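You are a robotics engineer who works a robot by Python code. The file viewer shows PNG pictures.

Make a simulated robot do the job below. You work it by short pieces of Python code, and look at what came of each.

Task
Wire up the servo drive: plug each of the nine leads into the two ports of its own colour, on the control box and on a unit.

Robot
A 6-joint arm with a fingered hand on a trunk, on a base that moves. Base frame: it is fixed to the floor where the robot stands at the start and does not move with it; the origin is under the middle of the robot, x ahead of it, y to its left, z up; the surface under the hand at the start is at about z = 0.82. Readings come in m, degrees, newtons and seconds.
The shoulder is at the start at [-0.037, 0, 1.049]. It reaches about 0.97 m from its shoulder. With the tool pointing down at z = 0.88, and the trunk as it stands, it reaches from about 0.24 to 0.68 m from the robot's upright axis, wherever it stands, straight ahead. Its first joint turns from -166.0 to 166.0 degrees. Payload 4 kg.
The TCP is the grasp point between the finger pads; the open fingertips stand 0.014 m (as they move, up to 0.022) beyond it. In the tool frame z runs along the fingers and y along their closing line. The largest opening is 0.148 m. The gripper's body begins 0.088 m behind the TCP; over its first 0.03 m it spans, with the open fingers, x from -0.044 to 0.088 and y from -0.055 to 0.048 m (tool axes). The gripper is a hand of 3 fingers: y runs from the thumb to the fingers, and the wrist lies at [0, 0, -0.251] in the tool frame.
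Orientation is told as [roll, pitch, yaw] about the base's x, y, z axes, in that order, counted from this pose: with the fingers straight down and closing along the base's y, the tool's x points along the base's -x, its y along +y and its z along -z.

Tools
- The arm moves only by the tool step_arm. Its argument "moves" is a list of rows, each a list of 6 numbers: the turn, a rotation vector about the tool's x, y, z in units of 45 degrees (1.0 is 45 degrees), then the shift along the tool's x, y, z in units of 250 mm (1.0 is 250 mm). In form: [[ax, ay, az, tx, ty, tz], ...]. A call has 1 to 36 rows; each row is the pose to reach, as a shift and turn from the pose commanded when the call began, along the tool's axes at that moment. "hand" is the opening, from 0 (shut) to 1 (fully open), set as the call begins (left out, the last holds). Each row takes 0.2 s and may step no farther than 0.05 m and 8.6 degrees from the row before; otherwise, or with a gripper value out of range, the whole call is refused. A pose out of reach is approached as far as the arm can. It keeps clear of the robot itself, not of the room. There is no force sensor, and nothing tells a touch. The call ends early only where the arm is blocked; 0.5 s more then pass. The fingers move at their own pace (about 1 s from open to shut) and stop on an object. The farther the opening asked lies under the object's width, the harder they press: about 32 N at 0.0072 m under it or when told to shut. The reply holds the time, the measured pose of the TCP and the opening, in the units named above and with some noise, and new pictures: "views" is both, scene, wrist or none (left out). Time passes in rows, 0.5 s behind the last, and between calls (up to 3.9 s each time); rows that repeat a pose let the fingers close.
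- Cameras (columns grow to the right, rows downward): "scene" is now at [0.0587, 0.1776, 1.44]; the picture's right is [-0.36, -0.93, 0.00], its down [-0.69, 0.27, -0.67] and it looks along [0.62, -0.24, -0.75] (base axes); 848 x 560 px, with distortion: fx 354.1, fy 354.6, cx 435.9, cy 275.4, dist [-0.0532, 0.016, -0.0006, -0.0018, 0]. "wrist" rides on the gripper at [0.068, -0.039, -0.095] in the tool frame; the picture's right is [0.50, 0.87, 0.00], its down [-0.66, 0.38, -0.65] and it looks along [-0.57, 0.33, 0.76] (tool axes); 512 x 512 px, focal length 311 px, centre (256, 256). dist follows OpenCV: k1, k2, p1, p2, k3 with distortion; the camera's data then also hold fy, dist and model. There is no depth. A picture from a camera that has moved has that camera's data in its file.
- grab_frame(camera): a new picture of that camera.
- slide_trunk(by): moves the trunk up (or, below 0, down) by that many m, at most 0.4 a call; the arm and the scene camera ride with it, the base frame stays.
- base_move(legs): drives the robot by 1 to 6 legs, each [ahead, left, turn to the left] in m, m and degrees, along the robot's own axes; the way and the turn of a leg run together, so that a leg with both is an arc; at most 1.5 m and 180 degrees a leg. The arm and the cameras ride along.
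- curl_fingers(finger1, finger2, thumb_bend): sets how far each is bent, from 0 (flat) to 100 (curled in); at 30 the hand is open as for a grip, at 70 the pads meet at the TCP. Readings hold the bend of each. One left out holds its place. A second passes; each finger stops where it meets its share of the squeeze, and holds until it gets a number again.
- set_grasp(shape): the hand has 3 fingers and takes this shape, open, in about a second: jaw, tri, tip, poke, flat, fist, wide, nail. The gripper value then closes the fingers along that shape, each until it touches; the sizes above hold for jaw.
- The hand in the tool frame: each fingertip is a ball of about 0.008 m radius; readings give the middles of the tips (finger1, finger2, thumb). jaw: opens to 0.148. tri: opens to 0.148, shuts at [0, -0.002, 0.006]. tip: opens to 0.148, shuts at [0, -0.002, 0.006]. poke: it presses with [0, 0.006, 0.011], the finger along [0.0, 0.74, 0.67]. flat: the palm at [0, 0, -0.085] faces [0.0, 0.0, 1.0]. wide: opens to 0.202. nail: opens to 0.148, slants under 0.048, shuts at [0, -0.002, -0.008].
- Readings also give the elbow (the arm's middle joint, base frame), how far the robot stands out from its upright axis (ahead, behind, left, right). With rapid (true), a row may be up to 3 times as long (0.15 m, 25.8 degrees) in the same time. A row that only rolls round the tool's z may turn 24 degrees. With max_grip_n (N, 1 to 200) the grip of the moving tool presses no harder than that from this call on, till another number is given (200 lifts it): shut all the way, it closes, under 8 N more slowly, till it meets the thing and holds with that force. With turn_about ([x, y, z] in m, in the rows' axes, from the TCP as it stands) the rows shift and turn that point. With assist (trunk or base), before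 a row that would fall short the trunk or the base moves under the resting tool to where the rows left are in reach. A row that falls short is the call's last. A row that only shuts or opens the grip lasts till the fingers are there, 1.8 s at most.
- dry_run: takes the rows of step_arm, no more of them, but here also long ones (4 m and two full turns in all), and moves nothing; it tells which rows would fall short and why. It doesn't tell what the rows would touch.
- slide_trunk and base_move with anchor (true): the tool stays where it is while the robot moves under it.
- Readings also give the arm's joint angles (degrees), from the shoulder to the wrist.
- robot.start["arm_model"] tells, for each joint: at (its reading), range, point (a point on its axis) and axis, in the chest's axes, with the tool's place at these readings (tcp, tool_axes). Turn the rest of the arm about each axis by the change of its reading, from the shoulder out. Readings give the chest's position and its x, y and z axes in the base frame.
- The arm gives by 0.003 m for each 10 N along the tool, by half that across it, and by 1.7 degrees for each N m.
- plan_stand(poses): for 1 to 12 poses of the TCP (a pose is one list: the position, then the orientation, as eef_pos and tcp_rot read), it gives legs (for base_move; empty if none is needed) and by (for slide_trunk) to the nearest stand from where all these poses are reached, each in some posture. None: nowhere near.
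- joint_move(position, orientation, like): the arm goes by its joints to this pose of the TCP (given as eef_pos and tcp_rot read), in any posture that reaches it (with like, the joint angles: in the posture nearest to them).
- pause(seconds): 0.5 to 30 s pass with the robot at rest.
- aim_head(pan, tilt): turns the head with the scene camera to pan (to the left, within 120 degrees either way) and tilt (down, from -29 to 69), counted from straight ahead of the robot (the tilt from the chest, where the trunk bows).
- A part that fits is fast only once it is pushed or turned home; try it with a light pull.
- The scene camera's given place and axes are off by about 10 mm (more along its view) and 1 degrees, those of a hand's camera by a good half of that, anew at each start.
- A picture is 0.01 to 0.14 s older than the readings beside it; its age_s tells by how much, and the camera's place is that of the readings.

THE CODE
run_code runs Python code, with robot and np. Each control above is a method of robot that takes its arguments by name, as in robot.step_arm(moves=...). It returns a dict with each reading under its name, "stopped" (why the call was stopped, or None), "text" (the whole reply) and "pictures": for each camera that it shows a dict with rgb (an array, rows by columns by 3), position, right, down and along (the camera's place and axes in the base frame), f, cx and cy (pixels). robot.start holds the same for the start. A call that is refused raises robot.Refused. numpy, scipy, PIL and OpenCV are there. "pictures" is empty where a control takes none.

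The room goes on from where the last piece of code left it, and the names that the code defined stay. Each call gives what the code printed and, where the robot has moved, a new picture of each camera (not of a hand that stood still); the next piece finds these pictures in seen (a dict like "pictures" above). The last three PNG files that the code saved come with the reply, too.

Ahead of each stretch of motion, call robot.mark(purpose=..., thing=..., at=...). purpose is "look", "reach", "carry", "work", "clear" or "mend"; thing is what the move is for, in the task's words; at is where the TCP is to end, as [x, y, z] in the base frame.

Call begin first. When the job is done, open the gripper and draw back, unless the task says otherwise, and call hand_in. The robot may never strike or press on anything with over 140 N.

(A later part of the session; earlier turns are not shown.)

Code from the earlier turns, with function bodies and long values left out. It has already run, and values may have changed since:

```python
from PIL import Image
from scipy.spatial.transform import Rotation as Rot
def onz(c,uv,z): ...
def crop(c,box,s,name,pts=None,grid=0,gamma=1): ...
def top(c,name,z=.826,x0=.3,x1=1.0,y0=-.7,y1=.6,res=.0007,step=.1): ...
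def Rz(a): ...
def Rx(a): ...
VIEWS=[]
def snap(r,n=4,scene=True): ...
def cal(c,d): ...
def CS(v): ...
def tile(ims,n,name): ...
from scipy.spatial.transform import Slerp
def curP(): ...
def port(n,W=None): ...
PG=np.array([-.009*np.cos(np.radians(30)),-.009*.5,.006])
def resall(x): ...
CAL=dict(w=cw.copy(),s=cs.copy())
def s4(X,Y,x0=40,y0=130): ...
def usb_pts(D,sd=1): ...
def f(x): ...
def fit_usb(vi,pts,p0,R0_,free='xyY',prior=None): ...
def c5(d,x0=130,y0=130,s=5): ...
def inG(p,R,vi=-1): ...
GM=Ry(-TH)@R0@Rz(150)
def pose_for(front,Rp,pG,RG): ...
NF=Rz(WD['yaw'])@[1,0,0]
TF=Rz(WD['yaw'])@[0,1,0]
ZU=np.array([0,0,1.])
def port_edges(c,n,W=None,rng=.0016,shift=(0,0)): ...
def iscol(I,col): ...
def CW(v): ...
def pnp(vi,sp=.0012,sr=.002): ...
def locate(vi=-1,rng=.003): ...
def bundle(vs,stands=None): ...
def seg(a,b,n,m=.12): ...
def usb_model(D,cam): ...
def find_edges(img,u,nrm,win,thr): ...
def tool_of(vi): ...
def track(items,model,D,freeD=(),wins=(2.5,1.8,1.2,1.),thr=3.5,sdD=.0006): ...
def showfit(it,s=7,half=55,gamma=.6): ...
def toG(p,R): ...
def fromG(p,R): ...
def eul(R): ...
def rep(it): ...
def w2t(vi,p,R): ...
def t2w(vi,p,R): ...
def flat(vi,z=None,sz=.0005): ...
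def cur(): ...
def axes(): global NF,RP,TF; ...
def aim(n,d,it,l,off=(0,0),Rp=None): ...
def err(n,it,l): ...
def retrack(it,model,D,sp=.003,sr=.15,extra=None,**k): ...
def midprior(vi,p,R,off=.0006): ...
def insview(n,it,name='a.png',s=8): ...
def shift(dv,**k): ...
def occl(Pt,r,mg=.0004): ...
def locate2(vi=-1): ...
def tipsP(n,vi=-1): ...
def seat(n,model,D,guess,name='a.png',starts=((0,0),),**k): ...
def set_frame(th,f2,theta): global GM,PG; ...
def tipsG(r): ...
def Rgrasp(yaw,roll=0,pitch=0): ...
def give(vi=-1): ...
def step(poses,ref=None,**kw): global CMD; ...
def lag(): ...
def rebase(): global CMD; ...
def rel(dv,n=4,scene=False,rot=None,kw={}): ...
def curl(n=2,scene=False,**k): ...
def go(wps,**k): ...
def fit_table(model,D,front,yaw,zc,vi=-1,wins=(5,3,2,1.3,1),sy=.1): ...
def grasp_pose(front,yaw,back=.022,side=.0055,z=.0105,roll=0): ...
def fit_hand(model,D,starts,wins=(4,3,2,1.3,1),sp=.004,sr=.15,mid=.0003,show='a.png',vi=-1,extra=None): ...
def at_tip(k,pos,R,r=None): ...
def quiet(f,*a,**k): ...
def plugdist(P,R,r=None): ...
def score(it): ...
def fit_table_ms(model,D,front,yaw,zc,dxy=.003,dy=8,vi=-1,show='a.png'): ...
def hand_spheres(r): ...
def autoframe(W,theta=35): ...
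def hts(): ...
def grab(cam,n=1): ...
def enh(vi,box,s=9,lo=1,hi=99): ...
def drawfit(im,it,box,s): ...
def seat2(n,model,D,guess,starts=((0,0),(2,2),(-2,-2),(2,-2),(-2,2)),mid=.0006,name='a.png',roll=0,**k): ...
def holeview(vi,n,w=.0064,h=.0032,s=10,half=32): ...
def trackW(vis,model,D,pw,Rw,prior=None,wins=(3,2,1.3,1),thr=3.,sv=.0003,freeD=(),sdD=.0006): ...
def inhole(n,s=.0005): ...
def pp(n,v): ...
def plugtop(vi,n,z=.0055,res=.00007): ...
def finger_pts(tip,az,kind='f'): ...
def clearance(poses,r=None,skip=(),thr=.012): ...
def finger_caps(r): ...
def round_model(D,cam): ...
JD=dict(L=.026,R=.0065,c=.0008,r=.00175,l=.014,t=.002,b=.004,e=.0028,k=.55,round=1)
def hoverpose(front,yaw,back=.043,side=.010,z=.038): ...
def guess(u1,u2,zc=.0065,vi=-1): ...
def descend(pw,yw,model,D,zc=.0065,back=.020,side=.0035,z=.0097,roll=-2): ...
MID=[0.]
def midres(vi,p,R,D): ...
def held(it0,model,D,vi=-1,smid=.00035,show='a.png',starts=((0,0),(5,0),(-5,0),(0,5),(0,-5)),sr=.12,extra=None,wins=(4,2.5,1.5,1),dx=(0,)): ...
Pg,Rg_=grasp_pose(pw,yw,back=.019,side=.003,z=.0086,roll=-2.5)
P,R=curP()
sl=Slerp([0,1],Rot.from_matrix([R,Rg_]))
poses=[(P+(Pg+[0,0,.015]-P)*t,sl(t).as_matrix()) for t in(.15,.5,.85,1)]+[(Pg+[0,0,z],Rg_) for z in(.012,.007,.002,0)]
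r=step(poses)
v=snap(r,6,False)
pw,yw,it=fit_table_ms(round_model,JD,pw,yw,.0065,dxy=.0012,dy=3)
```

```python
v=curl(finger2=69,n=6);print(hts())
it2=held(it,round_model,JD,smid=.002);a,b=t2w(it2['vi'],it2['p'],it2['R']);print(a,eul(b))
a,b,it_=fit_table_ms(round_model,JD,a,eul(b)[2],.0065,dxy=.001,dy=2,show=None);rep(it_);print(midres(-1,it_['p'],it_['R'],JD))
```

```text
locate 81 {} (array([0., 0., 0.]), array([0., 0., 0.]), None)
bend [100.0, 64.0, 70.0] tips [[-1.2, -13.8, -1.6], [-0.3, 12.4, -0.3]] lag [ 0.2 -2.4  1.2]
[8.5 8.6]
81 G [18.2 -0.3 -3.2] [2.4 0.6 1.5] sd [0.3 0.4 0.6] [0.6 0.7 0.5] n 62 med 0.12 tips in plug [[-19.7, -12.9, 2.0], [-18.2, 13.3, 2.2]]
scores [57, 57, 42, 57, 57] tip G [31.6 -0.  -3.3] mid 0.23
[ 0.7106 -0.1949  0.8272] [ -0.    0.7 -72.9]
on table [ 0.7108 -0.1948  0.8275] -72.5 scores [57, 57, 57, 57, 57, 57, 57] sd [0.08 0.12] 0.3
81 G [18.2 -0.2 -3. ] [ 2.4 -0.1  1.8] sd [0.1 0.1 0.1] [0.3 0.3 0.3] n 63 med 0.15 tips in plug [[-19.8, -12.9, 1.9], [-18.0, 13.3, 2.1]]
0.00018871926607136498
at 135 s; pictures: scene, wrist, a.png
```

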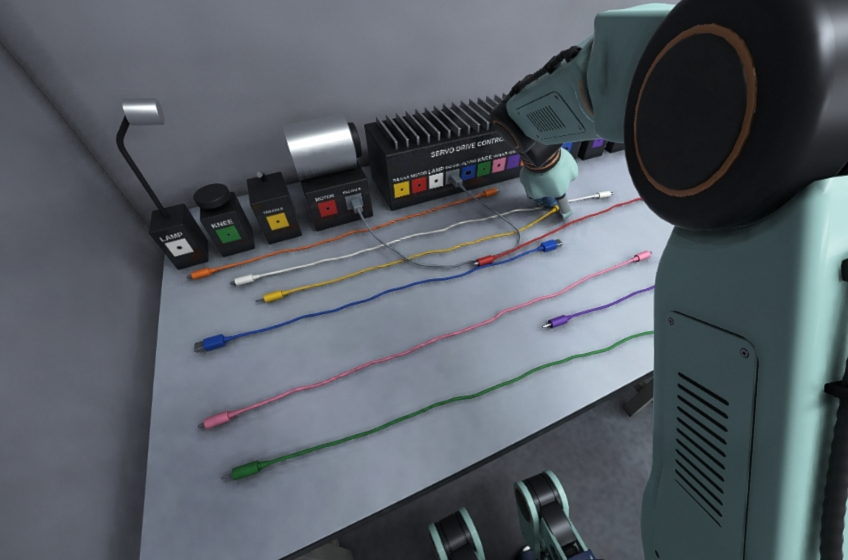

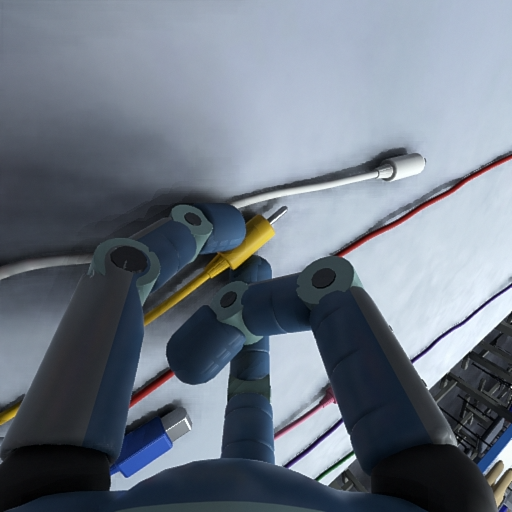

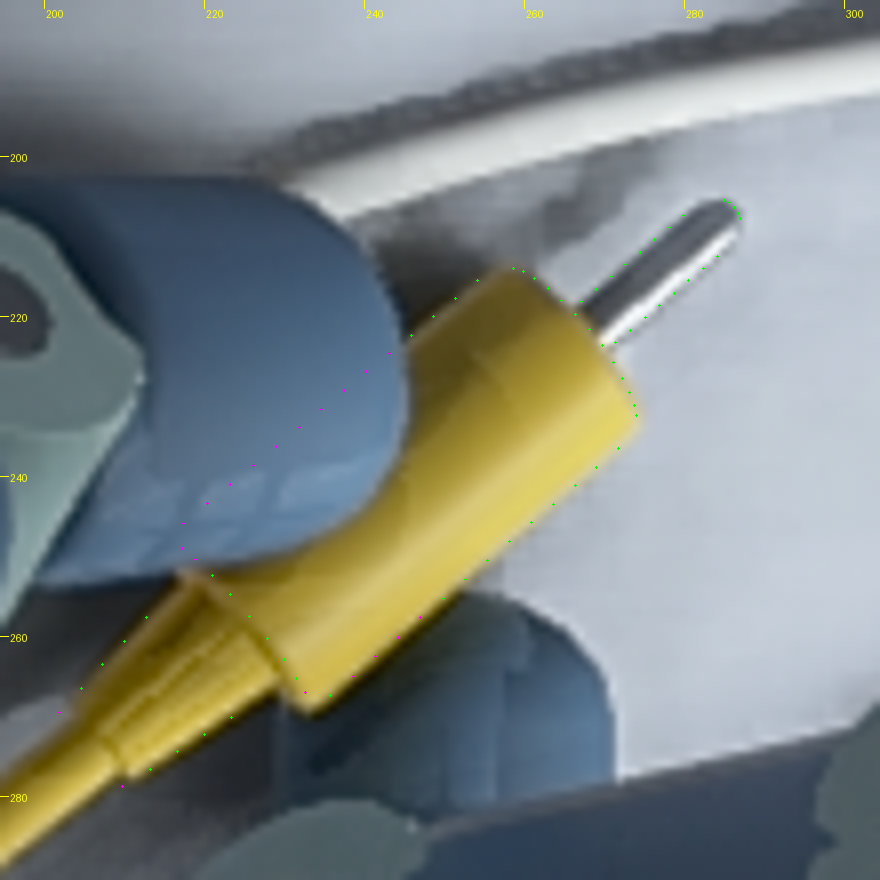

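```python
MID[0]=.0002
def aimr(n,d,it,D,roll=0,off=(0,0)):
    """round plug: keep the hand's roll as given"""
    a=GM@it['R'][:,0];R0=Rx(roll);b=R0@a;ax=np.cross(b,[1,0,0]);Q=Rot.from_rotvec(ax/max(1e-9,np.linalg.norm(ax))*np.arccos(np.clip(b[0],-1,1))).as_matrix()
    tR=RP@Q@R0@GM;tip=port(n)-NF*d+TF*off[0]+ZU*off[1];tp=tip-NF*D['l']-tR@it['p'];return tp+tR@PG,tR
P,R=curP();Pa,Ra=aimr('Cyellow',.008,it2,JD);print(Pa,eul(Ra@GM.T))
robot.mark(purpose='carry',thing='yellow lead, first plug, to the yellow port of the control box',at=list(np.round(Pa-Ra@PG,3)))
w=[(P+[-.001,.003,.024],R),(np.array([.705,-.11,.895]),Rgrasp(-48,0,0)),(np.array([.715,.02,.905]),Rgrasp(-15,0,0)),(Pa-NF*.022+[0,-.008,.008],Ra),(Pa,Ra)]
v=go(w,vmax=.03,wmax=7,n=8)
it3=held(it2,round_model,JD);err('Cyellow',it3,JD['l']);insview('Cyellow',it3)
```

```text
[0.7789 0.1015 0.8691] [ 0.  -0.6  1.2]
clearance mm: {'table': (7.2, 'f', 0)}
16 rows; q min [ -2.  -3.  89. -37.  24.  51.] max [ 14.  16. 108.   3.  50. 136.] end [ -2.   7. 100.   2.  24.  53.] err 0.0
locate 82 {'Cred': 6, 'Cyellow': 8, 'Ugrey': 2} (array([0.75, 0.12, 0.01]), array([ 0.05,  0.08, -0.02]), 0.09)
miss mm [ 1.6  0.3 -1.1] deg [-0.3  0.1  0. ] lag [ 1.6  0.3 -1.1] tips [[-1.9, -8.9, -3.1], [-0.3, 12.4, -0.3]]
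82 G [17.4  1.3 -2.4] [ 2.4  1.7 -0.7] sd [0.2 0.3 0.4] [0.6 0.8 0.7] n 17 med 0.13 tips in plug [[-19.1, -10.5, -0.8], [-17.9, 11.0, 1.1]]
scores [10, 8, 12, 10, 9] tip G [30.8  1.1 -2.8] mid 0.25
tip vs Cyellow (in, left, up) mm [-7.21  1.4  -0.66] angles [ 2.2  1.2 -2.2]
at 139 s; pictures: scene, wrist, a.png
```

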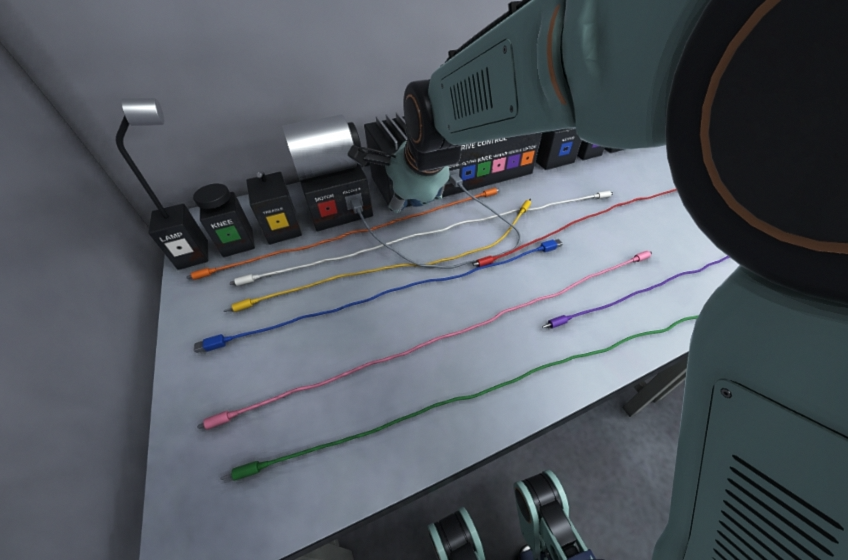

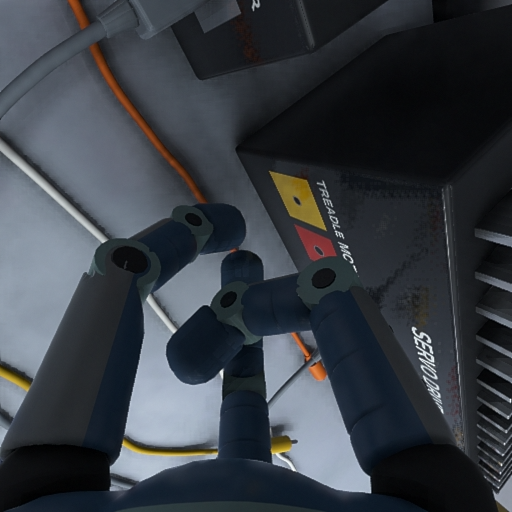

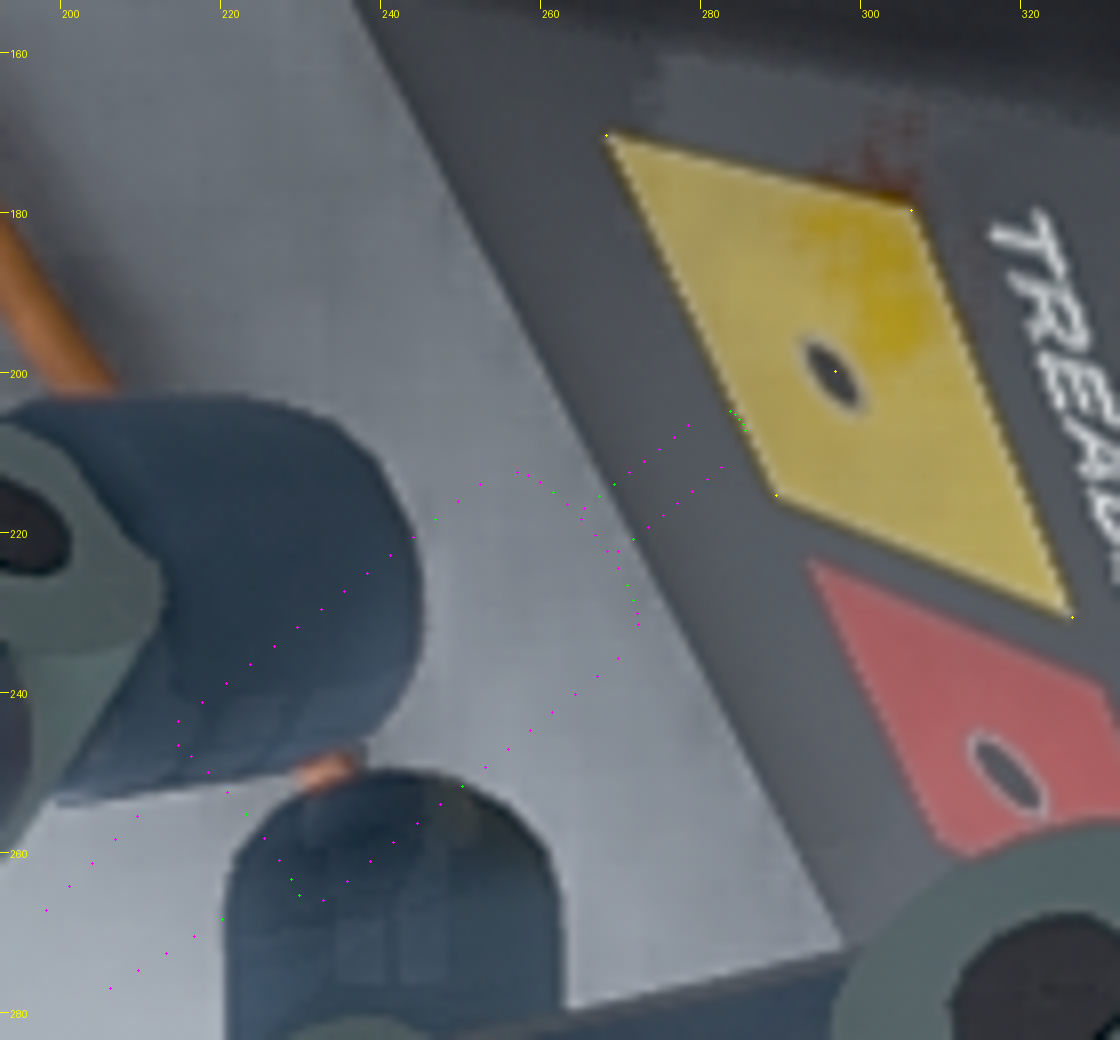

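```python
print(VIEWS[-1]['r']['bend'],VIEWS[-1]['r']['fingertips'])
s=grab('scene',12);top(cal(s,CAL['s']),'c.png',x0=.58,x1=.85,y0=-.35,y1=.47,res=.00045,step=.05)
crop(VIEWS[-1]['w'],(200,400,340,480),8,'b.png',gamma=.7,grid=10)
print(guess((289,443),(297,441.5)),onz(CW(VIEWS[-1]),[[272,445],[289,443]],.8295))
```

```text
[100.0, 66.0, 70.0] [[-0.0184, -0.01, -0.0456], [-0.0146, 0.0041, 0.007], [0.0002, -0.0115, 0.0061]]
(array([ 0.7365, -0.1404]), np.float64(-54.92720047808549)) [[ 0.7245 -0.1163  0.8295]
 [ 0.7367 -0.1363  0.8295]]
at 139 s; pictures: c.png, b.png
```

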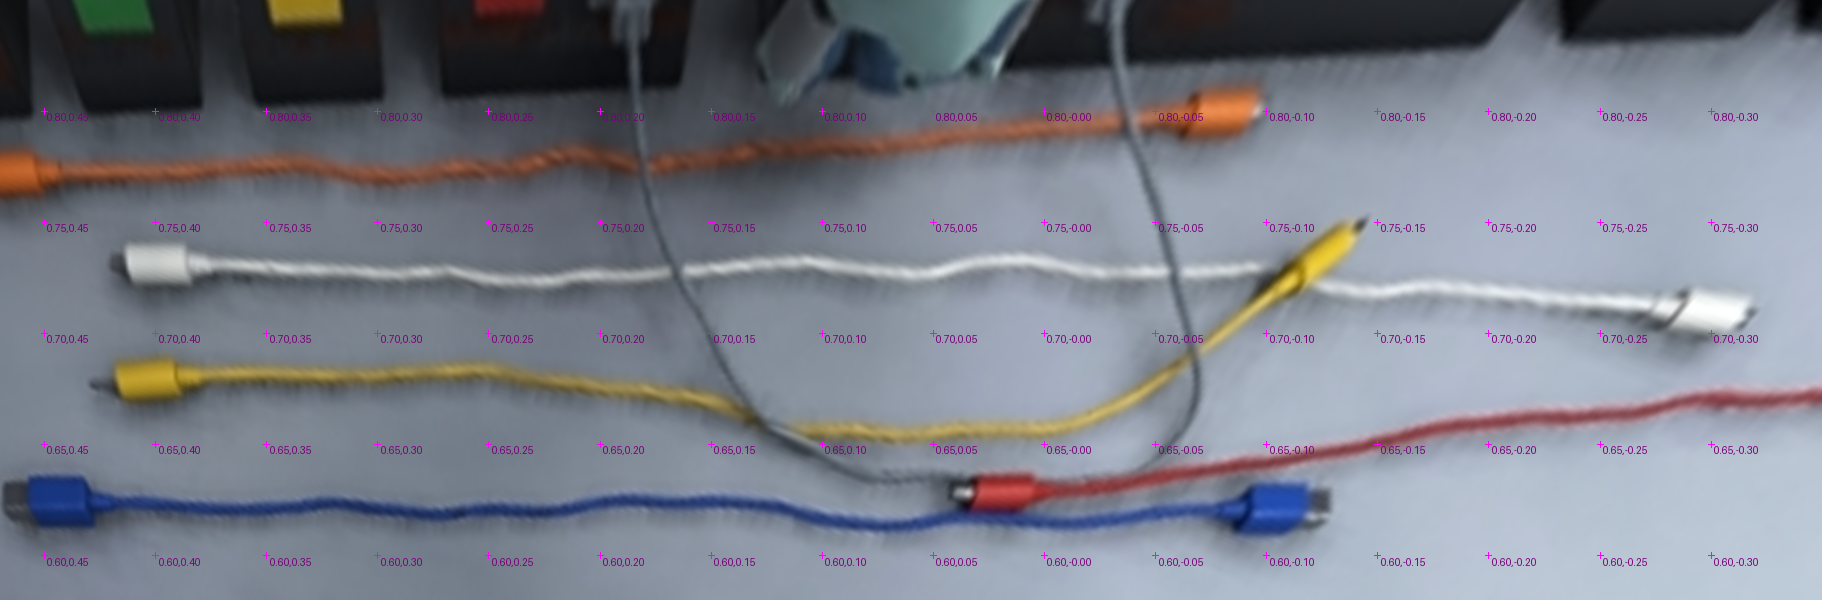

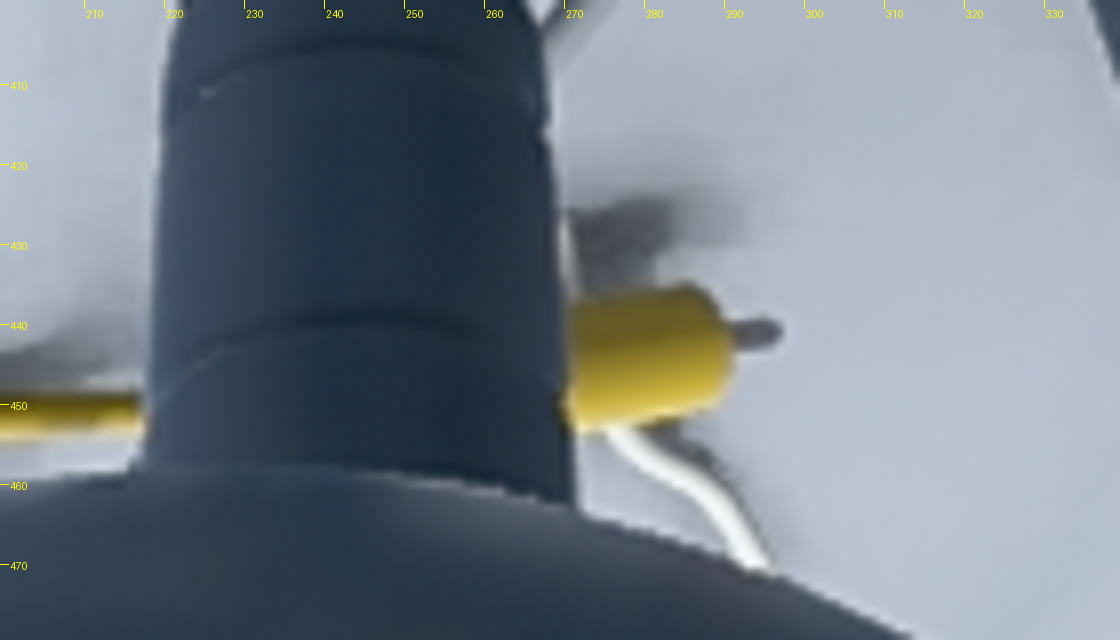

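```python
s=grab('scene',6);w=grab('wrist',4)
v=dict(VIEWS[-1]);v['s']=s
c=CS(v)
top(c,'a.png',res=.0009)
Image.fromarray(s['rgb']).resize((1696,1120),Image.BICUBIC).save('b.png')
Image.fromarray(w['rgb']).resize((1024,1024),Image.BICUBIC).save('c.png')
```

```text
at 139 s; pictures: a.png, b.png, c.png
```

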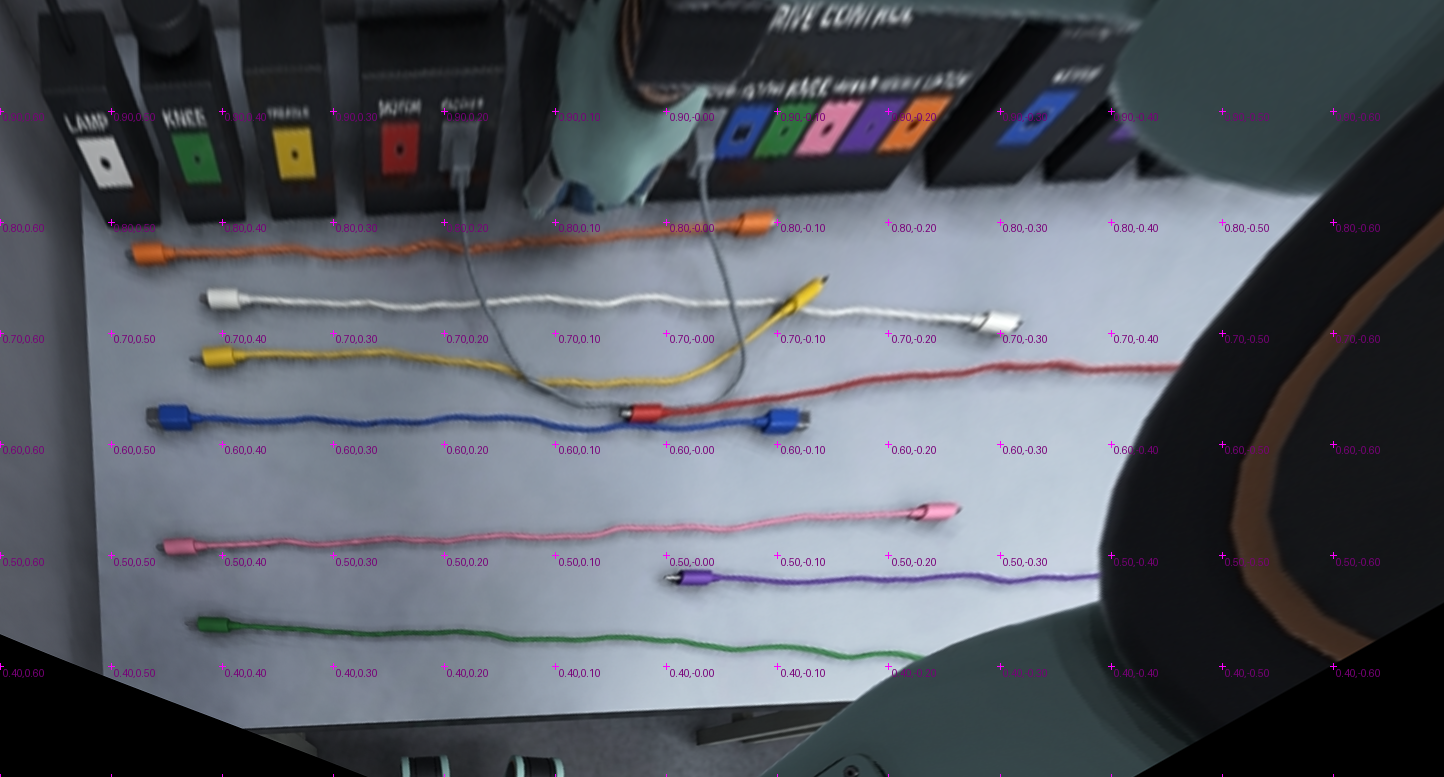

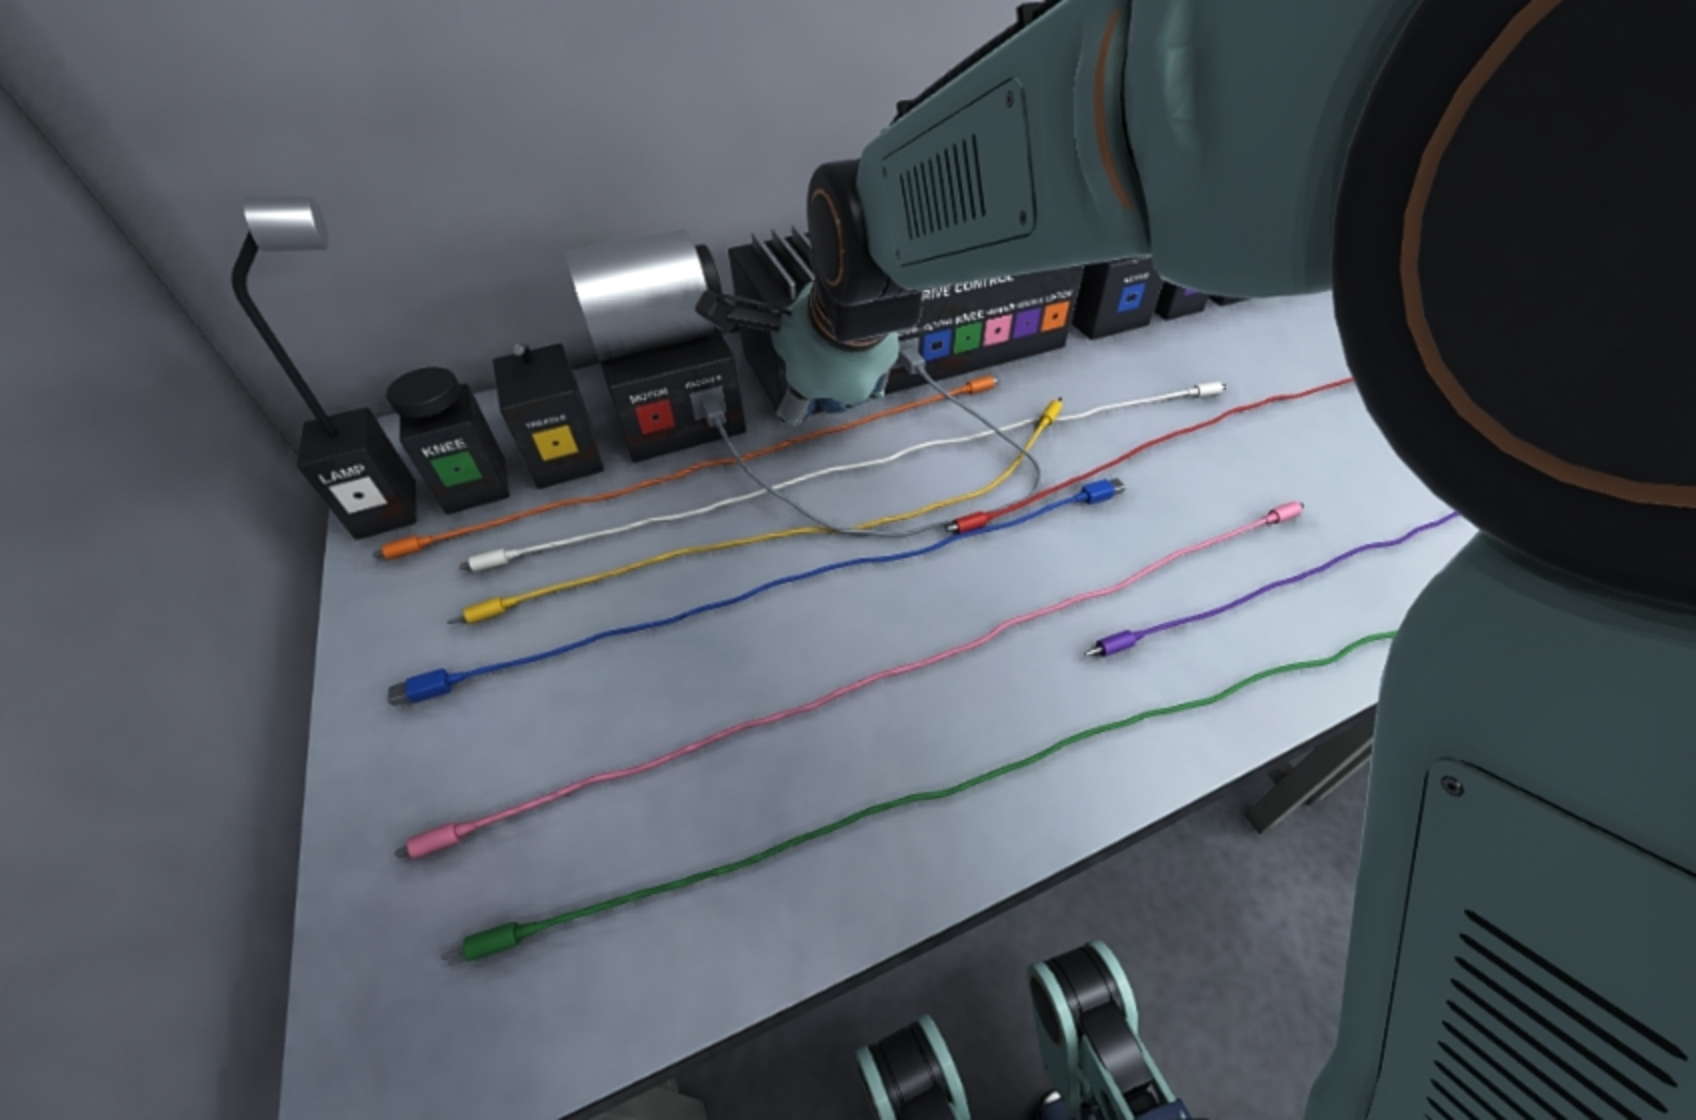

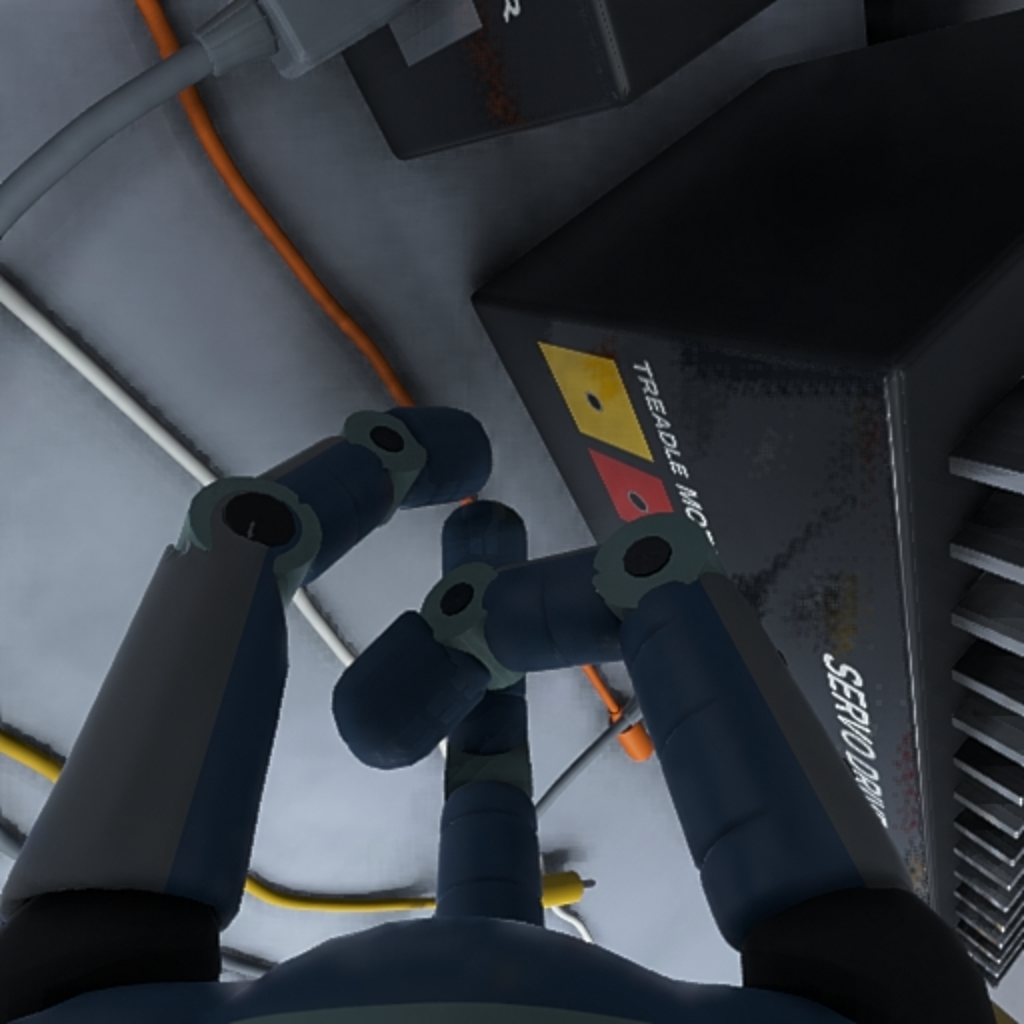

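```python
for i in range(66,83):
    r=VIEWS[i]['r'];T=np.array(r['fingertips']);tp,tR=tool_of(i)
    print(i,r['clock'],r['bend'],'f2',(T[1]*1000).round(1),'th',(T[2]*1000).round(1),'d',round(np.linalg.norm(T[1]-T[2])*1000,1),'h',((tp+T@tR.T)[1:,2]*1000-821).round(1),'P',(tp+tR@PG).round(4),'late',VIEWS[i]['w'].get('late'))
ims=[enh(i,(150,170,330,350),4,1,99) for i in (77,78,79,80,81,82)]
tile(ims,3,'a.png')
```

```text
66 112.5 [100.0, 71.0, 34.0] f2 [-10.9  -2.9   1.9] th [  0.5 -14.1   6.7] d 16.7 h [46.4 44.3] P [ 0.7907 -0.0119  0.8668] late 0
67 113.6 [100.0, 72.0, 34.0] f2 [-9.9 -4.2  1.7] th [  0.2 -15.    6.9] d 15.7 h [46.5 43.7] P [ 0.7913 -0.0148  0.8666] late 0
68 115.3 [100.0, 71.0, 34.0] f2 [-11.2  -3.8   2.2] th [ -0.1 -14.7   7.3] d 16.4 h [48.8 46.4] P [ 0.7935 -0.0123  0.8698] late 0
69 116.3 [100.0, 71.0, 34.0] f2 [-11.2  -3.8   2.2] th [ -0.1 -14.7   7.3] d 16.4 h [50.4 48. ] P [ 0.7961 -0.0117  0.8714] late 0
70 117.0 [100.0, 71.0, 34.0] f2 [-10.9  -5.2   2.1] th [  0.2 -16.2   7.8] d 16.6 h [49.7 46.9] P [ 0.7969 -0.0114  0.871 ] late 0
71 118.2 [100.0, 71.0, 70.0] f2 [-7.3  2.7  3.3] th [ -0.1 -12.    6. ] d 16.6 h [49.  45.6] P [ 0.7887 -0.0112  0.8671] late 0
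72 119.2 [100.0, 71.0, 70.0] f2 [-6.4  3.8  2.2] th [ -1.2 -11.    5.4] d 16.0 h [49.1 44.2] P [ 0.7857 -0.0093  0.8655] late 0
73 121.0 [100.0, 71.0, 34.0] f2 [-10.7  -3.8   2.1] th [ -0.1 -13.7   6.9] d 15.3 h [49.5 47.5] P [ 0.795  -0.0102  0.8702] late 0
74 123.0 [100.0, 61.0, 70.0] f2 [-22.8  10.9   4.2] th [ -0.9 -11.8   6.2] d 31.6 h [44.7 46.3] P [ 0.7888 -0.0095  0.8683] late 0
75 126.1 [100.0, 61.0, 70.0] f2 [-22.2  12.1   5.6] th [ -0.9 -11.8   6.2] d 32.0 h [33.8 35.9] P [ 0.7118 -0.1544  0.8579] late 0
76 127.5 [100.0, 61.0, 70.0] f2 [-20.7  11.8   5.8] th [ -0.9 -11.8   6.2] d 30.8 h [8.7 9.4] P [ 0.7056 -0.1696  0.8317] late 0
77 128.6 [100.0, 79.0, 34.0] f2 [ 4.8 -5.4 -7.5] th [ -0.9 -11.8   6.2] d 16.2 h [25.4  9.4] P [ 0.7056 -0.1696  0.8317] late 0
78 131.0 [100.0, 72.0, 70.0] f2 [-5.1  3.3  0.3] th [  0.2 -11.5   6.1] d 16.8 h [32.9 25.4] P [ 0.7081 -0.1694  0.8471] late 0
79 131.6 [100.0, 67.0, 70.0] f2 [-11.8   7.2   3.6] th [  0.2 -11.5   6.1] d 22.4 h [28.5 25.4] P [ 0.7081 -0.1694  0.8471] late 0
80 133.7 [100.0, 62.0, 70.0] f2 [-20.   13.1   5. ] th [  0.2 -11.5   6.1] d 31.8 h [8.7 8.3] P [ 0.7066 -0.1772  0.8301] late 0
81 134.8 [100.0, 64.0, 70.0] f2 [-16.2   8.9   6. ] th [  0.2 -11.5   6.1] d 26.2 h [8.5 8.6] P [ 0.7062 -0.1772  0.8304] late 0
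82 138.7 [100.0, 66.0, 70.0] f2 [-14.6   4.1   7. ] th [  0.2 -11.5   6.1] d 21.5 h [43.9 46.6] P [0.7805 0.1018 0.868 ] late 0
at 139 s; pictures: none, as the robot has not moved
```

View /tmp/a.png

```text
The path /tmp/a.png does not exist. Please provide a valid path.
```

```python
import os;print(os.getcwd())
ims=[crop(VIEWS[i]['w'],(160,170,320,330),4.5,None,gamma=.6,grid=20) for i in (76,77,80,81)]
tile(ims,2,'b.png')
for i in range(20,66):
    r=VIEWS[i]['r'];T=np.array(r['fingertips']);tp,tR=tool_of(i)
    print(i,r['clock'],r.get('bend'),'f1',(T[0]*1000).round(1),'f2',(T[1]*1000).round(1),'th',(T[2]*1000).round(1),'d',round(np.linalg.norm(T[1]-T[2])*1000,1),'h',((tp+T@tR.T)[1:,2]*1000-821).round(1))
```

```text
/workdir/runs/start0
20 33.0 [100.0, 69.0, 65.0] f1 [-17.7  -9.4 -45.9] f2 [-8.5  5.   6. ] th [  1. -10.  -3.] d 19.9 h [39.7 52.4]
21 34.1 [100.0, 68.0, 65.0] f1 [-17.7  -9.4 -45.9] f2 [-8.2  6.8  6.2] th [ 0.  -8.9 -3.6] d 20.2 h [39.9 52.6]
22 35.2 [100.0, 62.0, 57.0] f1 [-17.7  -9.4 -45.9] f2 [-19.5  12.1   6.5] th [  0.4 -24.6  -1.5] d 42.5 h [30.7 48.6]
23 37.1 [100.0, 62.0, 58.0] f1 [-17.7  -9.4 -45.9] f2 [-19.5  12.1   6.5] th [ -0.6 -25.    0. ] d 42.1 h [42.8 39.3]
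24 38.3 [100.0, 66.0, 68.0] f1 [-17.7  -9.4 -45.9] f2 [-9.3 13.6  5.1] th [ 0.1 -9.3  2.2] d 24.9 h [48.1 44.1]
25 39.5 [100.0, 65.0, 69.0] f1 [-17.7  -9.4 -45.9] f2 [-12.   14.4   5.6] th [-0.8 -8.1  1.6] d 25.4 h [47.5 45.2]
26 40.3 [100.0, 65.0, 68.0] f1 [-17.7  -9.4 -45.9] f2 [-13.4  13.1   5.7] th [-0.8 -8.1  1.6] d 25.0 h [46. 45.]
27 41.0 [100.0, 65.0, 69.0] f1 [-17.7  -9.4 -45.9] f2 [-12.1  13.2   4.6] th [-0.8 -8.1  1.6] d 24.3 h [46.  43.6]
28 41.6 [100.0, 65.0, 69.0] f1 [-17.7  -9.4 -45.9] f2 [-11.5  13.6   4.9] th [-0.8 -8.1  1.6] d 24.4 h [46.7 44.2]
29 42.8 [100.0, 61.0, 60.0] f1 [-17.7  -9.4 -45.9] f2 [-22.2  12.3   5.9] th [  0.5 -20.2  -0.1] d 40.1 h [41.1 40.8]
30 46.8 [100.0, 61.0, 60.0] f1 [-17.7  -9.4 -45.9] f2 [-20.8  12.4   6.5] th [  0.5 -20.2  -0.1] d 39.5 h [52.8 52.3]
31 48.9 [100.0, 61.0, 60.0] f1 [-17.7  -9.4 -45.9] f2 [-21.1  12.9   6.3] th [  0.5 -20.2  -0.1] d 40.0 h [9.  9.6]
32 51.2 [100.0, 73.0, 85.0] f1 [-17.7  -9.4 -45.9] f2 [-5.   2.  -1.4] th [ -0.5  12.3 -12.7] d 15.9 h [15.9 31.1]
33 52.2 [100.0, 64.0, 62.0] f1 [-17.7  -9.4 -45.9] f2 [-16.7  10.4   5.2] th [  0.5 -15.6  -1.9] d 32.0 h [ 9.4 11.6]
34 55.2 [100.0, 63.0, 61.0] f1 [-17.7  -9.4 -45.9] f2 [-17.6  10.    4.5] th [  0.8 -19.   -1.6] d 34.9 h [23.7 33.2]
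35 57.7 [100.0, 63.0, 61.0] f1 [-17.7  -9.4 -45.9] f2 [-18.8  11.4   5.9] th [  0.8 -19.   -1.6] d 36.9 h [17.3 28.3]
36 59.4 [100.0, 63.0, 61.0] f1 [-17.7  -9.4 -45.9] f2 [-18.6  10.7   5.7] th [  0.8 -19.   -1.6] d 36.2 h [24.3 24.8]
37 61.7 [100.0, 64.0, 61.0] f1 [-17.7  -9.4 -45.9] f2 [-15.2  12.2   4.7] th [  0.8 -19.   -1.6] d 35.6 h [16.4 14.1]
38 64.9 [100.0, 64.0, 61.0] f1 [-17.7  -9.4 -45.9] f2 [-16.7  12.    4.4] th [  0.8 -19.   -1.6] d 36.1 h [42.  42.1]
39 66.6 [100.0, 64.0, 61.0] f1 [-17.7  -9.4 -45.9] f2 [-16.7  12.    4.4] th [  0.  -16.7  -3.2] d 34.1 h [ 8.8 10. ]
40 69.0 [100.0, 66.0, 62.0] f1 [-17.7  -9.4 -45.9] f2 [-10.4  10.3   6.8] th [  0.3 -14.4  -4.7] d 29.3 h [10.7 14. ]
41 70.0 [100.0, 62.0, 66.0] f1 [-17.7  -9.4 -45.9] f2 [-14.7  15.6   8.6] th [ 0.4 -4.5 -6.7] d 29.4 h [ 9.1 19.4]
42 70.0 [100.0, 62.0, 66.0] f1 [-17.7  -9.4 -45.9] f2 [-6.5  4.   5. ] th [  0.3 -12.   -4. ] d 19.6 h [13.9 17.3]
43 76.9 [93.0, 61.0, 64.0] f1 [-18.2 -11.  -32.4] f2 [-21.4  12.6   6.6] th [  0.3 -19.2   4.4] d 38.6 h [59.1 63.1]
44 78.2 [100.0, 61.0, 37.0] f1 [-17.7  -9.9 -44.4] f2 [-21.4  12.6   6.6] th [  0.3 -19.2   4.4] d 38.6 h [26.6 29.4]
45 79.6 [100.0, 62.0, 37.0] f1 [-17.7  -9.9 -44.4] f2 [-20.9  11.7   4.4] th [  0.3 -19.2   4.4] d 37.5 h [ 8.7 10.1]
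46 80.7 [100.0, 67.0, 37.0] f1 [-17.7  -9.9 -44.4] f2 [-10.6   6.5   6. ] th [  0.3 -19.2   4.4] d 28.0 h [10.9 10. ]
47 84.3 [100.0, 67.0, 37.0] f1 [-17.7  -9.9 -44.4] f2 [-10.6   6.5   6. ] th [  0.3 -19.6   4.7] d 28.3 h [46.7 48.9]
48 85.5 [100.0, 67.0, 37.0] f1 [-17.7  -9.9 -44.4] f2 [-10.6   6.5   6. ] th [  0.3 -19.6   4.7] d 28.3 h [48.7 49.2]
49 86.7 [100.0, 67.0, 37.0] f1 [-17.7  -9.9 -44.4] f2 [-11.    5.7   5.9] th [  0.3 -19.6   4.7] d 27.7 h [48.1 48.8]
50 87.6 [100.0, 72.0, 37.0] f1 [-17.7  -9.9 -44.4] f2 [-4.   4.5  4.2] th [  0.3 -22.7   4.6] d 27.5 h [53.2 48.3]
51 89.4 [100.0, 71.0, 37.0] f1 [-17.7  -9.9 -44.4] f2 [-4.8  4.5  2.1] th [  0.3 -22.7   4.6] d 27.8 h [51.9 52.6]
52 90.2 [100.0, 72.0, 37.0] f1 [-17.7  -9.9 -44.4] f2 [-4.8  4.5  2.1] th [  0.3 -22.7   4.6] d 27.8 h [50.  50.7]
53 91.3 [100.0, 72.0, 37.0] f1 [-17.7  -9.9 -44.4] f2 [-4.5  2.6  1.1] th [  0.3 -22.7   4.6] d 26.0 h [50.3 50.1]
54 92.3 [100.0, 63.0, 36.0] f1 [-17.7  -9.9 -44.4] f2 [-20.   12.    3.2] th [  0.3 -23.5   4.4] d 40.9 h [38.1 49.1]
55 97.5 [71.0, 71.0, 68.0] f1 [5.9 2.2 4.8] f2 [-4.9  2.   3.7] th [-0.1 -7.8  3.6] d 10.9 h [100.6 100.4]
56 99.2 [90.0, 61.0, 69.0] f1 [-17.5 -10.5 -24.2] f2 [-21.   12.5   5.9] th [-0.5 -9.8  6. ] d 30.3 h [93.6 97.7]
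57 101.0 [100.0, 61.0, 70.0] f1 [-17.4 -10.2 -45.4] f2 [-21.   12.5   5.9] th [  0.  -11.4   6.4] d 31.8 h [40.8 42.7]
58 102.9 [100.0, 71.0, 70.0] f1 [-18.4 -10.  -45.6] f2 [-6.8  2.5  1.9] th [  0.  -11.4   6.4] d 16.1 h [48.7 43.8]
59 104.2 [100.0, 71.0, 34.0] f1 [-18.4 -10.  -45.6] f2 [-7.6  1.1  1.8] th [  0.4 -12.8   5.6] d 16.5 h [48.4 44.7]
60 105.5 [100.0, 71.0, 34.0] f1 [-18.4 -10.  -45.6] f2 [-10.8  -1.6   2. ] th [  0.4 -13.8   6.6] d 17.2 h [46.2 43.9]
61 106.3 [100.0, 71.0, 34.0] f1 [-18.4 -10.  -45.6] f2 [-10.8  -1.6   2. ] th [  0.4 -13.8   6.6] d 17.2 h [47.4 45.1]
62 107.2 [100.0, 71.0, 34.0] f1 [-18.4 -10.  -45.6] f2 [-10.8  -1.6   2. ] th [  0.4 -13.8   6.6] d 17.2 h [47.  44.7]
63 108.4 [100.0, 71.0, 34.0] f1 [-18.4 -10.  -45.6] f2 [-10.8  -3.9   2.1] th [ -0.1 -14.9   7.5] d 16.3 h [46.5 43.7]
64 109.6 [100.0, 71.0, 34.0] f1 [-18.4 -10.  -45.6] f2 [-8.2 -0.4  2.9] th [  0.4 -11.4   5.8] d 14.3 h [47.5 45.8]
65 111.1 [100.0, 71.0, 34.0] f1 [-18.4 -10.  -45.6] f2 [-10.2  -1.4   2.5] th [  0.5 -14.1   6.7] d 17.1 h [46.1 43.6]
at 139 s; pictures: b.png
```

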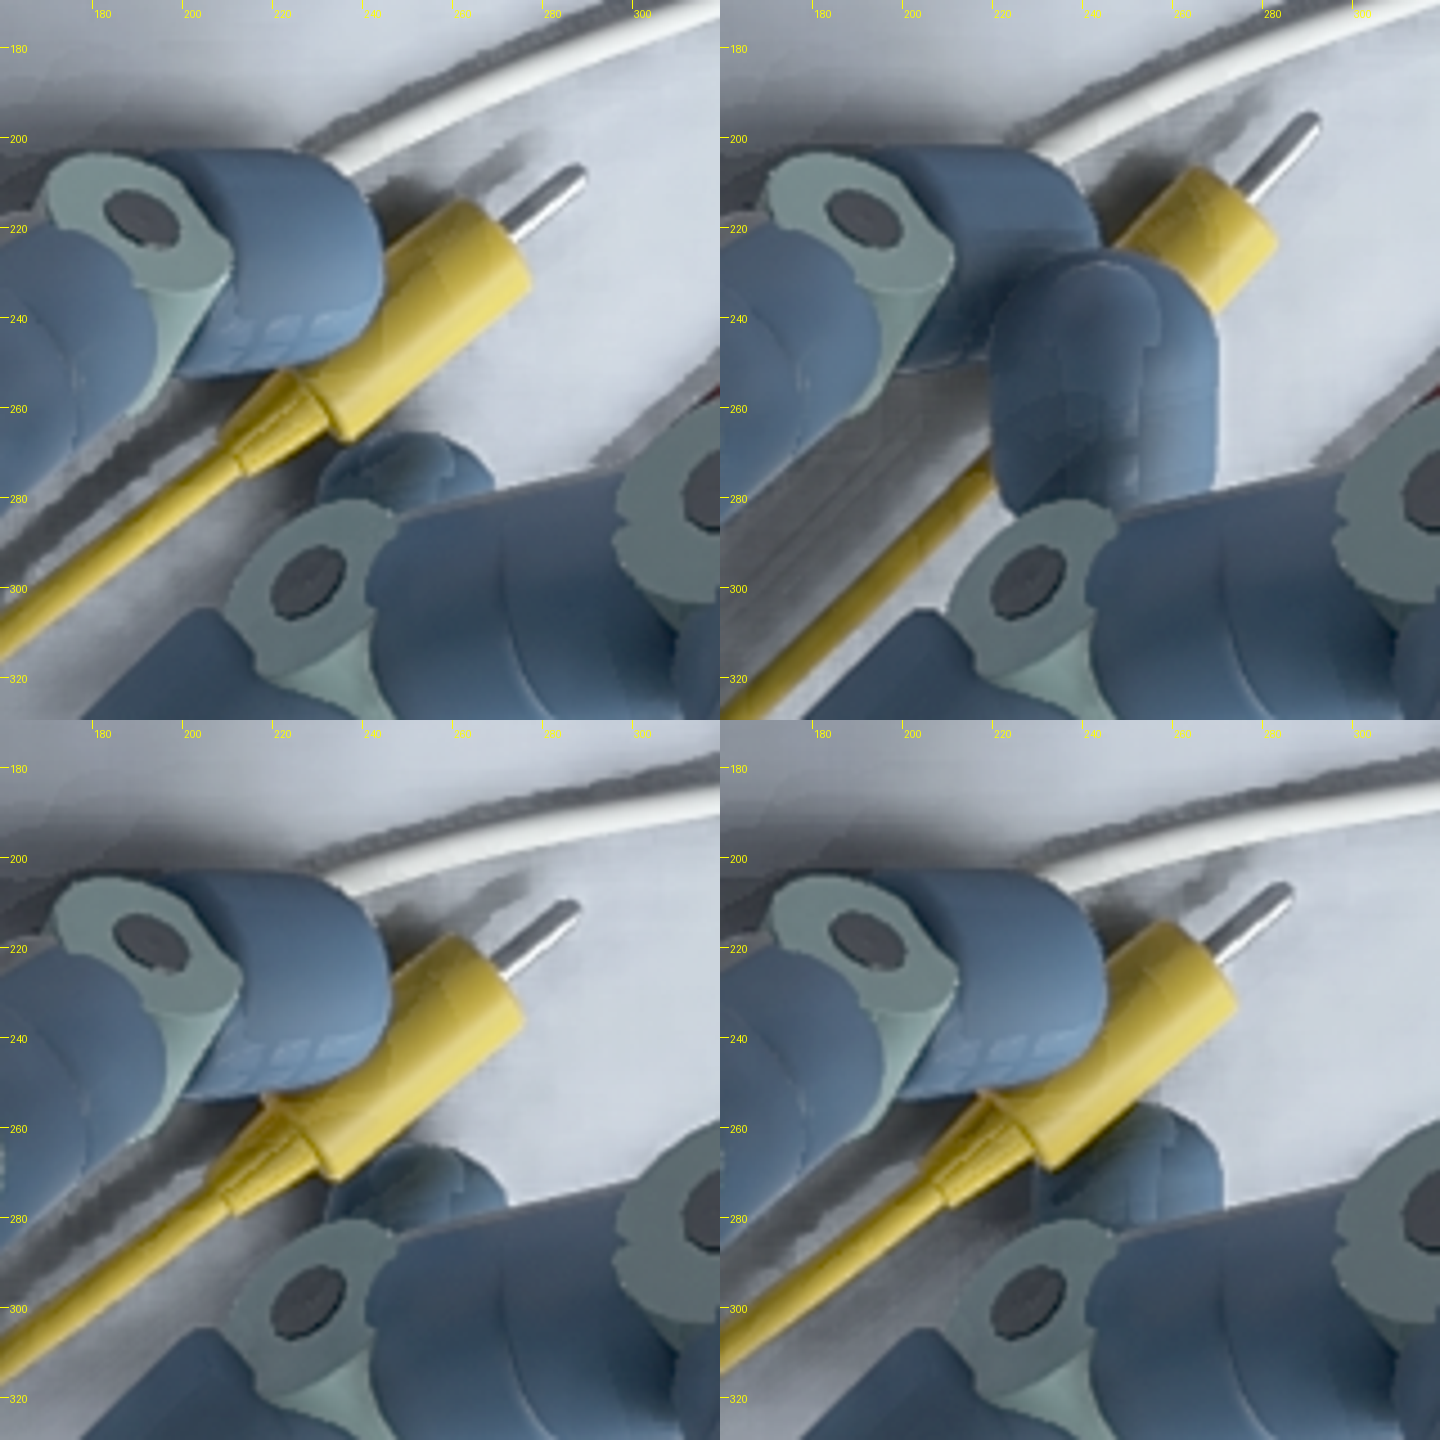

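```python
import cv2
def shift(i,j,box):
    a=VIEWS[i]['w']['rgb'].astype(np.float32);b=VIEWS[j]['w']['rgb'].astype(np.float32)
    f=lambda x:np.log(x[...,1]+6)-np.log(x[...,2]+6)*.6
    a,b=f(a),f(b);x0,y0,x1,y1=box;m=10
    T=cv2.resize(a[y0:y1,x0:x1],None,fx=8,fy=8,interpolation=cv2.INTER_CUBIC);S=cv2.resize(b[y0-m:y1+m,x0-m:x1+m],None,fx=8,fy=8,interpolation=cv2.INTER_CUBIC)
    R=cv2.matchTemplate(S,T,cv2.TM_CCOEFF_NORMED);k=np.unravel_index(R.argmax(),R.shape)
    return np.array([k[1]/8-m,k[0]/8-m]),round(float(R.max()),2)
box=(180,209,207,230)
for j in (57,58,59,60,63,69,70,74,75,76,77,78,79,80,81,82): print(j,shift(80,j,box))
tile([crop(VIEWS[i]['w'],(120,160,320,330),3.5,None,gamma=.6,grid=20) for i in (45,46,47,50,58,82)],3,'a.png')
```

```text
57 (array([0.875, 0.5  ]), 0.9)
58 (array([-0.5 , -0.25]), 0.92)
59 (array([-3.375, -1.875]), 0.9)
60 (array([-7.  , -3.75]), 0.91)
63 (array([-9., -5.]), 0.85)
69 (array([-9.25 , -5.125]), 0.87)
70 (array([-10. ,  -5.5]), 0.85)
74 (array([-1.625, -0.75 ]), 0.89)
75 (array([-2.   , -0.875]), 0.99)
76 (array([-2.   , -0.875]), 0.99)
77 (array([-1.625, -0.875]), 0.99)
78 (array([-0.25 ,  0.125]), 0.99)
79 (array([0., 0.]), 0.99)
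80 (array([0., 0.]), 1.0)
81 (array([-0.875, -0.5  ]), 0.99)
82 (array([0., 0.]), 0.91)
at 139 s; pictures: none, as the robot has not moved
```

```python
for i in range(8,21):
    r=VIEWS[i]['r'];T=np.array(r['fingertips']);tp,tR=tool_of(i)
    print(i,r['clock'],r.get('bend'),'f2',(T[1]*1000).round(1),'th',(T[2]*1000).round(1),'d',round(np.linalg.norm(T[1]-T[2])*1000,1),'h',((tp+T@tR.T)[1:,2]*1000-821).round(1))
tile([crop(VIEWS[i]['w'],(170,150,320,300),3.6,None,gamma=.6,grid=20) for i in (45,46,47,48,49,50)],3,'a.png')
print([ (j,shift(45,j,(165,200,192,221))) for j in (44,46,47,48,49,50,51,52,53,54)])
```

```text
8 16.0 [94.0, 60.0, 36.0] f2 [-22.7  13.3   5.9] th [  0.3 -18.1   5.8] d 38.9 h [25.7 28.4]
9 17.5 [100.0, 60.0, 35.0] f2 [-22.7  13.3   5.9] th [  0.3 -18.1   5.8] d 38.9 h [ 8.6 11.1]
10 18.5 [100.0, 61.0, 35.0] f2 [-21.2  13.    5.8] th [ -0.2 -17.6   6.2] d 37.1 h [ 8.6 10. ]
11 19.6 [100.0, 68.0, 36.0] f2 [-10.8   6.2   4.7] th [  0.4 -17.4   5.1] d 26.1 h [12.2 10.7]
12 23.5 [100.0, 70.0, 35.0] f2 [-8.   4.5  4.9] th [  0.  -20.8   6.7] d 26.6 h [49.2 46.1]
13 25.3 [100.0, 70.0, 35.0] f2 [-8.   4.5  4.9] th [  0.  -20.8   6.7] d 26.6 h [47.2 50.2]
14 26.4 [100.0, 70.0, 35.0] f2 [-8.   4.5  4.9] th [  0.  -20.8   6.7] d 26.6 h [46.7 49.7]
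15 27.6 [100.0, 70.0, 35.0] f2 [-9.  4.  4.] th [ -0.3 -22.1   6.4] d 27.6 h [47.2 50. ]
16 28.8 [100.0, 73.0, 35.0] f2 [-2.1  5.8  0.8] th [ -0.3 -22.1   6.4] d 28.5 h [54.4 50.7]
17 29.6 [100.0, 73.0, 35.0] f2 [-2.1  5.8  0.8] th [ -0.3 -22.1   6.4] d 28.5 h [54.7 51. ]
18 30.5 [100.0, 63.0, 35.0] f2 [-17.6  12.2   4.4] th [  0.1 -21.9   7.2] d 38.5 h [41.5 49.2]
19 31.7 [100.0, 63.0, 35.0] f2 [-18.8  11.    6.3] th [  0.9 -22.4   7. ] d 38.8 h [33.4 44. ]
20 33.0 [100.0, 69.0, 65.0] f2 [-8.5  5.   6. ] th [  1. -10.  -3.] d 19.9 h [39.7 52.4]
[(44, (array([-0.25, -0.25]), 0.93)), (46, (array([-1.  , -0.75]), 0.99)), (47, (array([-1.125, -1.   ]), 0.88)), (48, (array([-1.25 , -0.875]), 0.95)), (49, (array([-1.  , -0.75]), 0.95)), (50, (array([-5.125, -2.875]), 0.93)), (51, (array([-5.875, -3.375]), 0.81)), (52, (array([-7.   , -3.875]), 0.83)), (53, (array([-6.875, -3.75 ]), 0.8)), (54, (array([-8.625, -4.875]), 0.82))]
at 139 s; pictures: a.png
```

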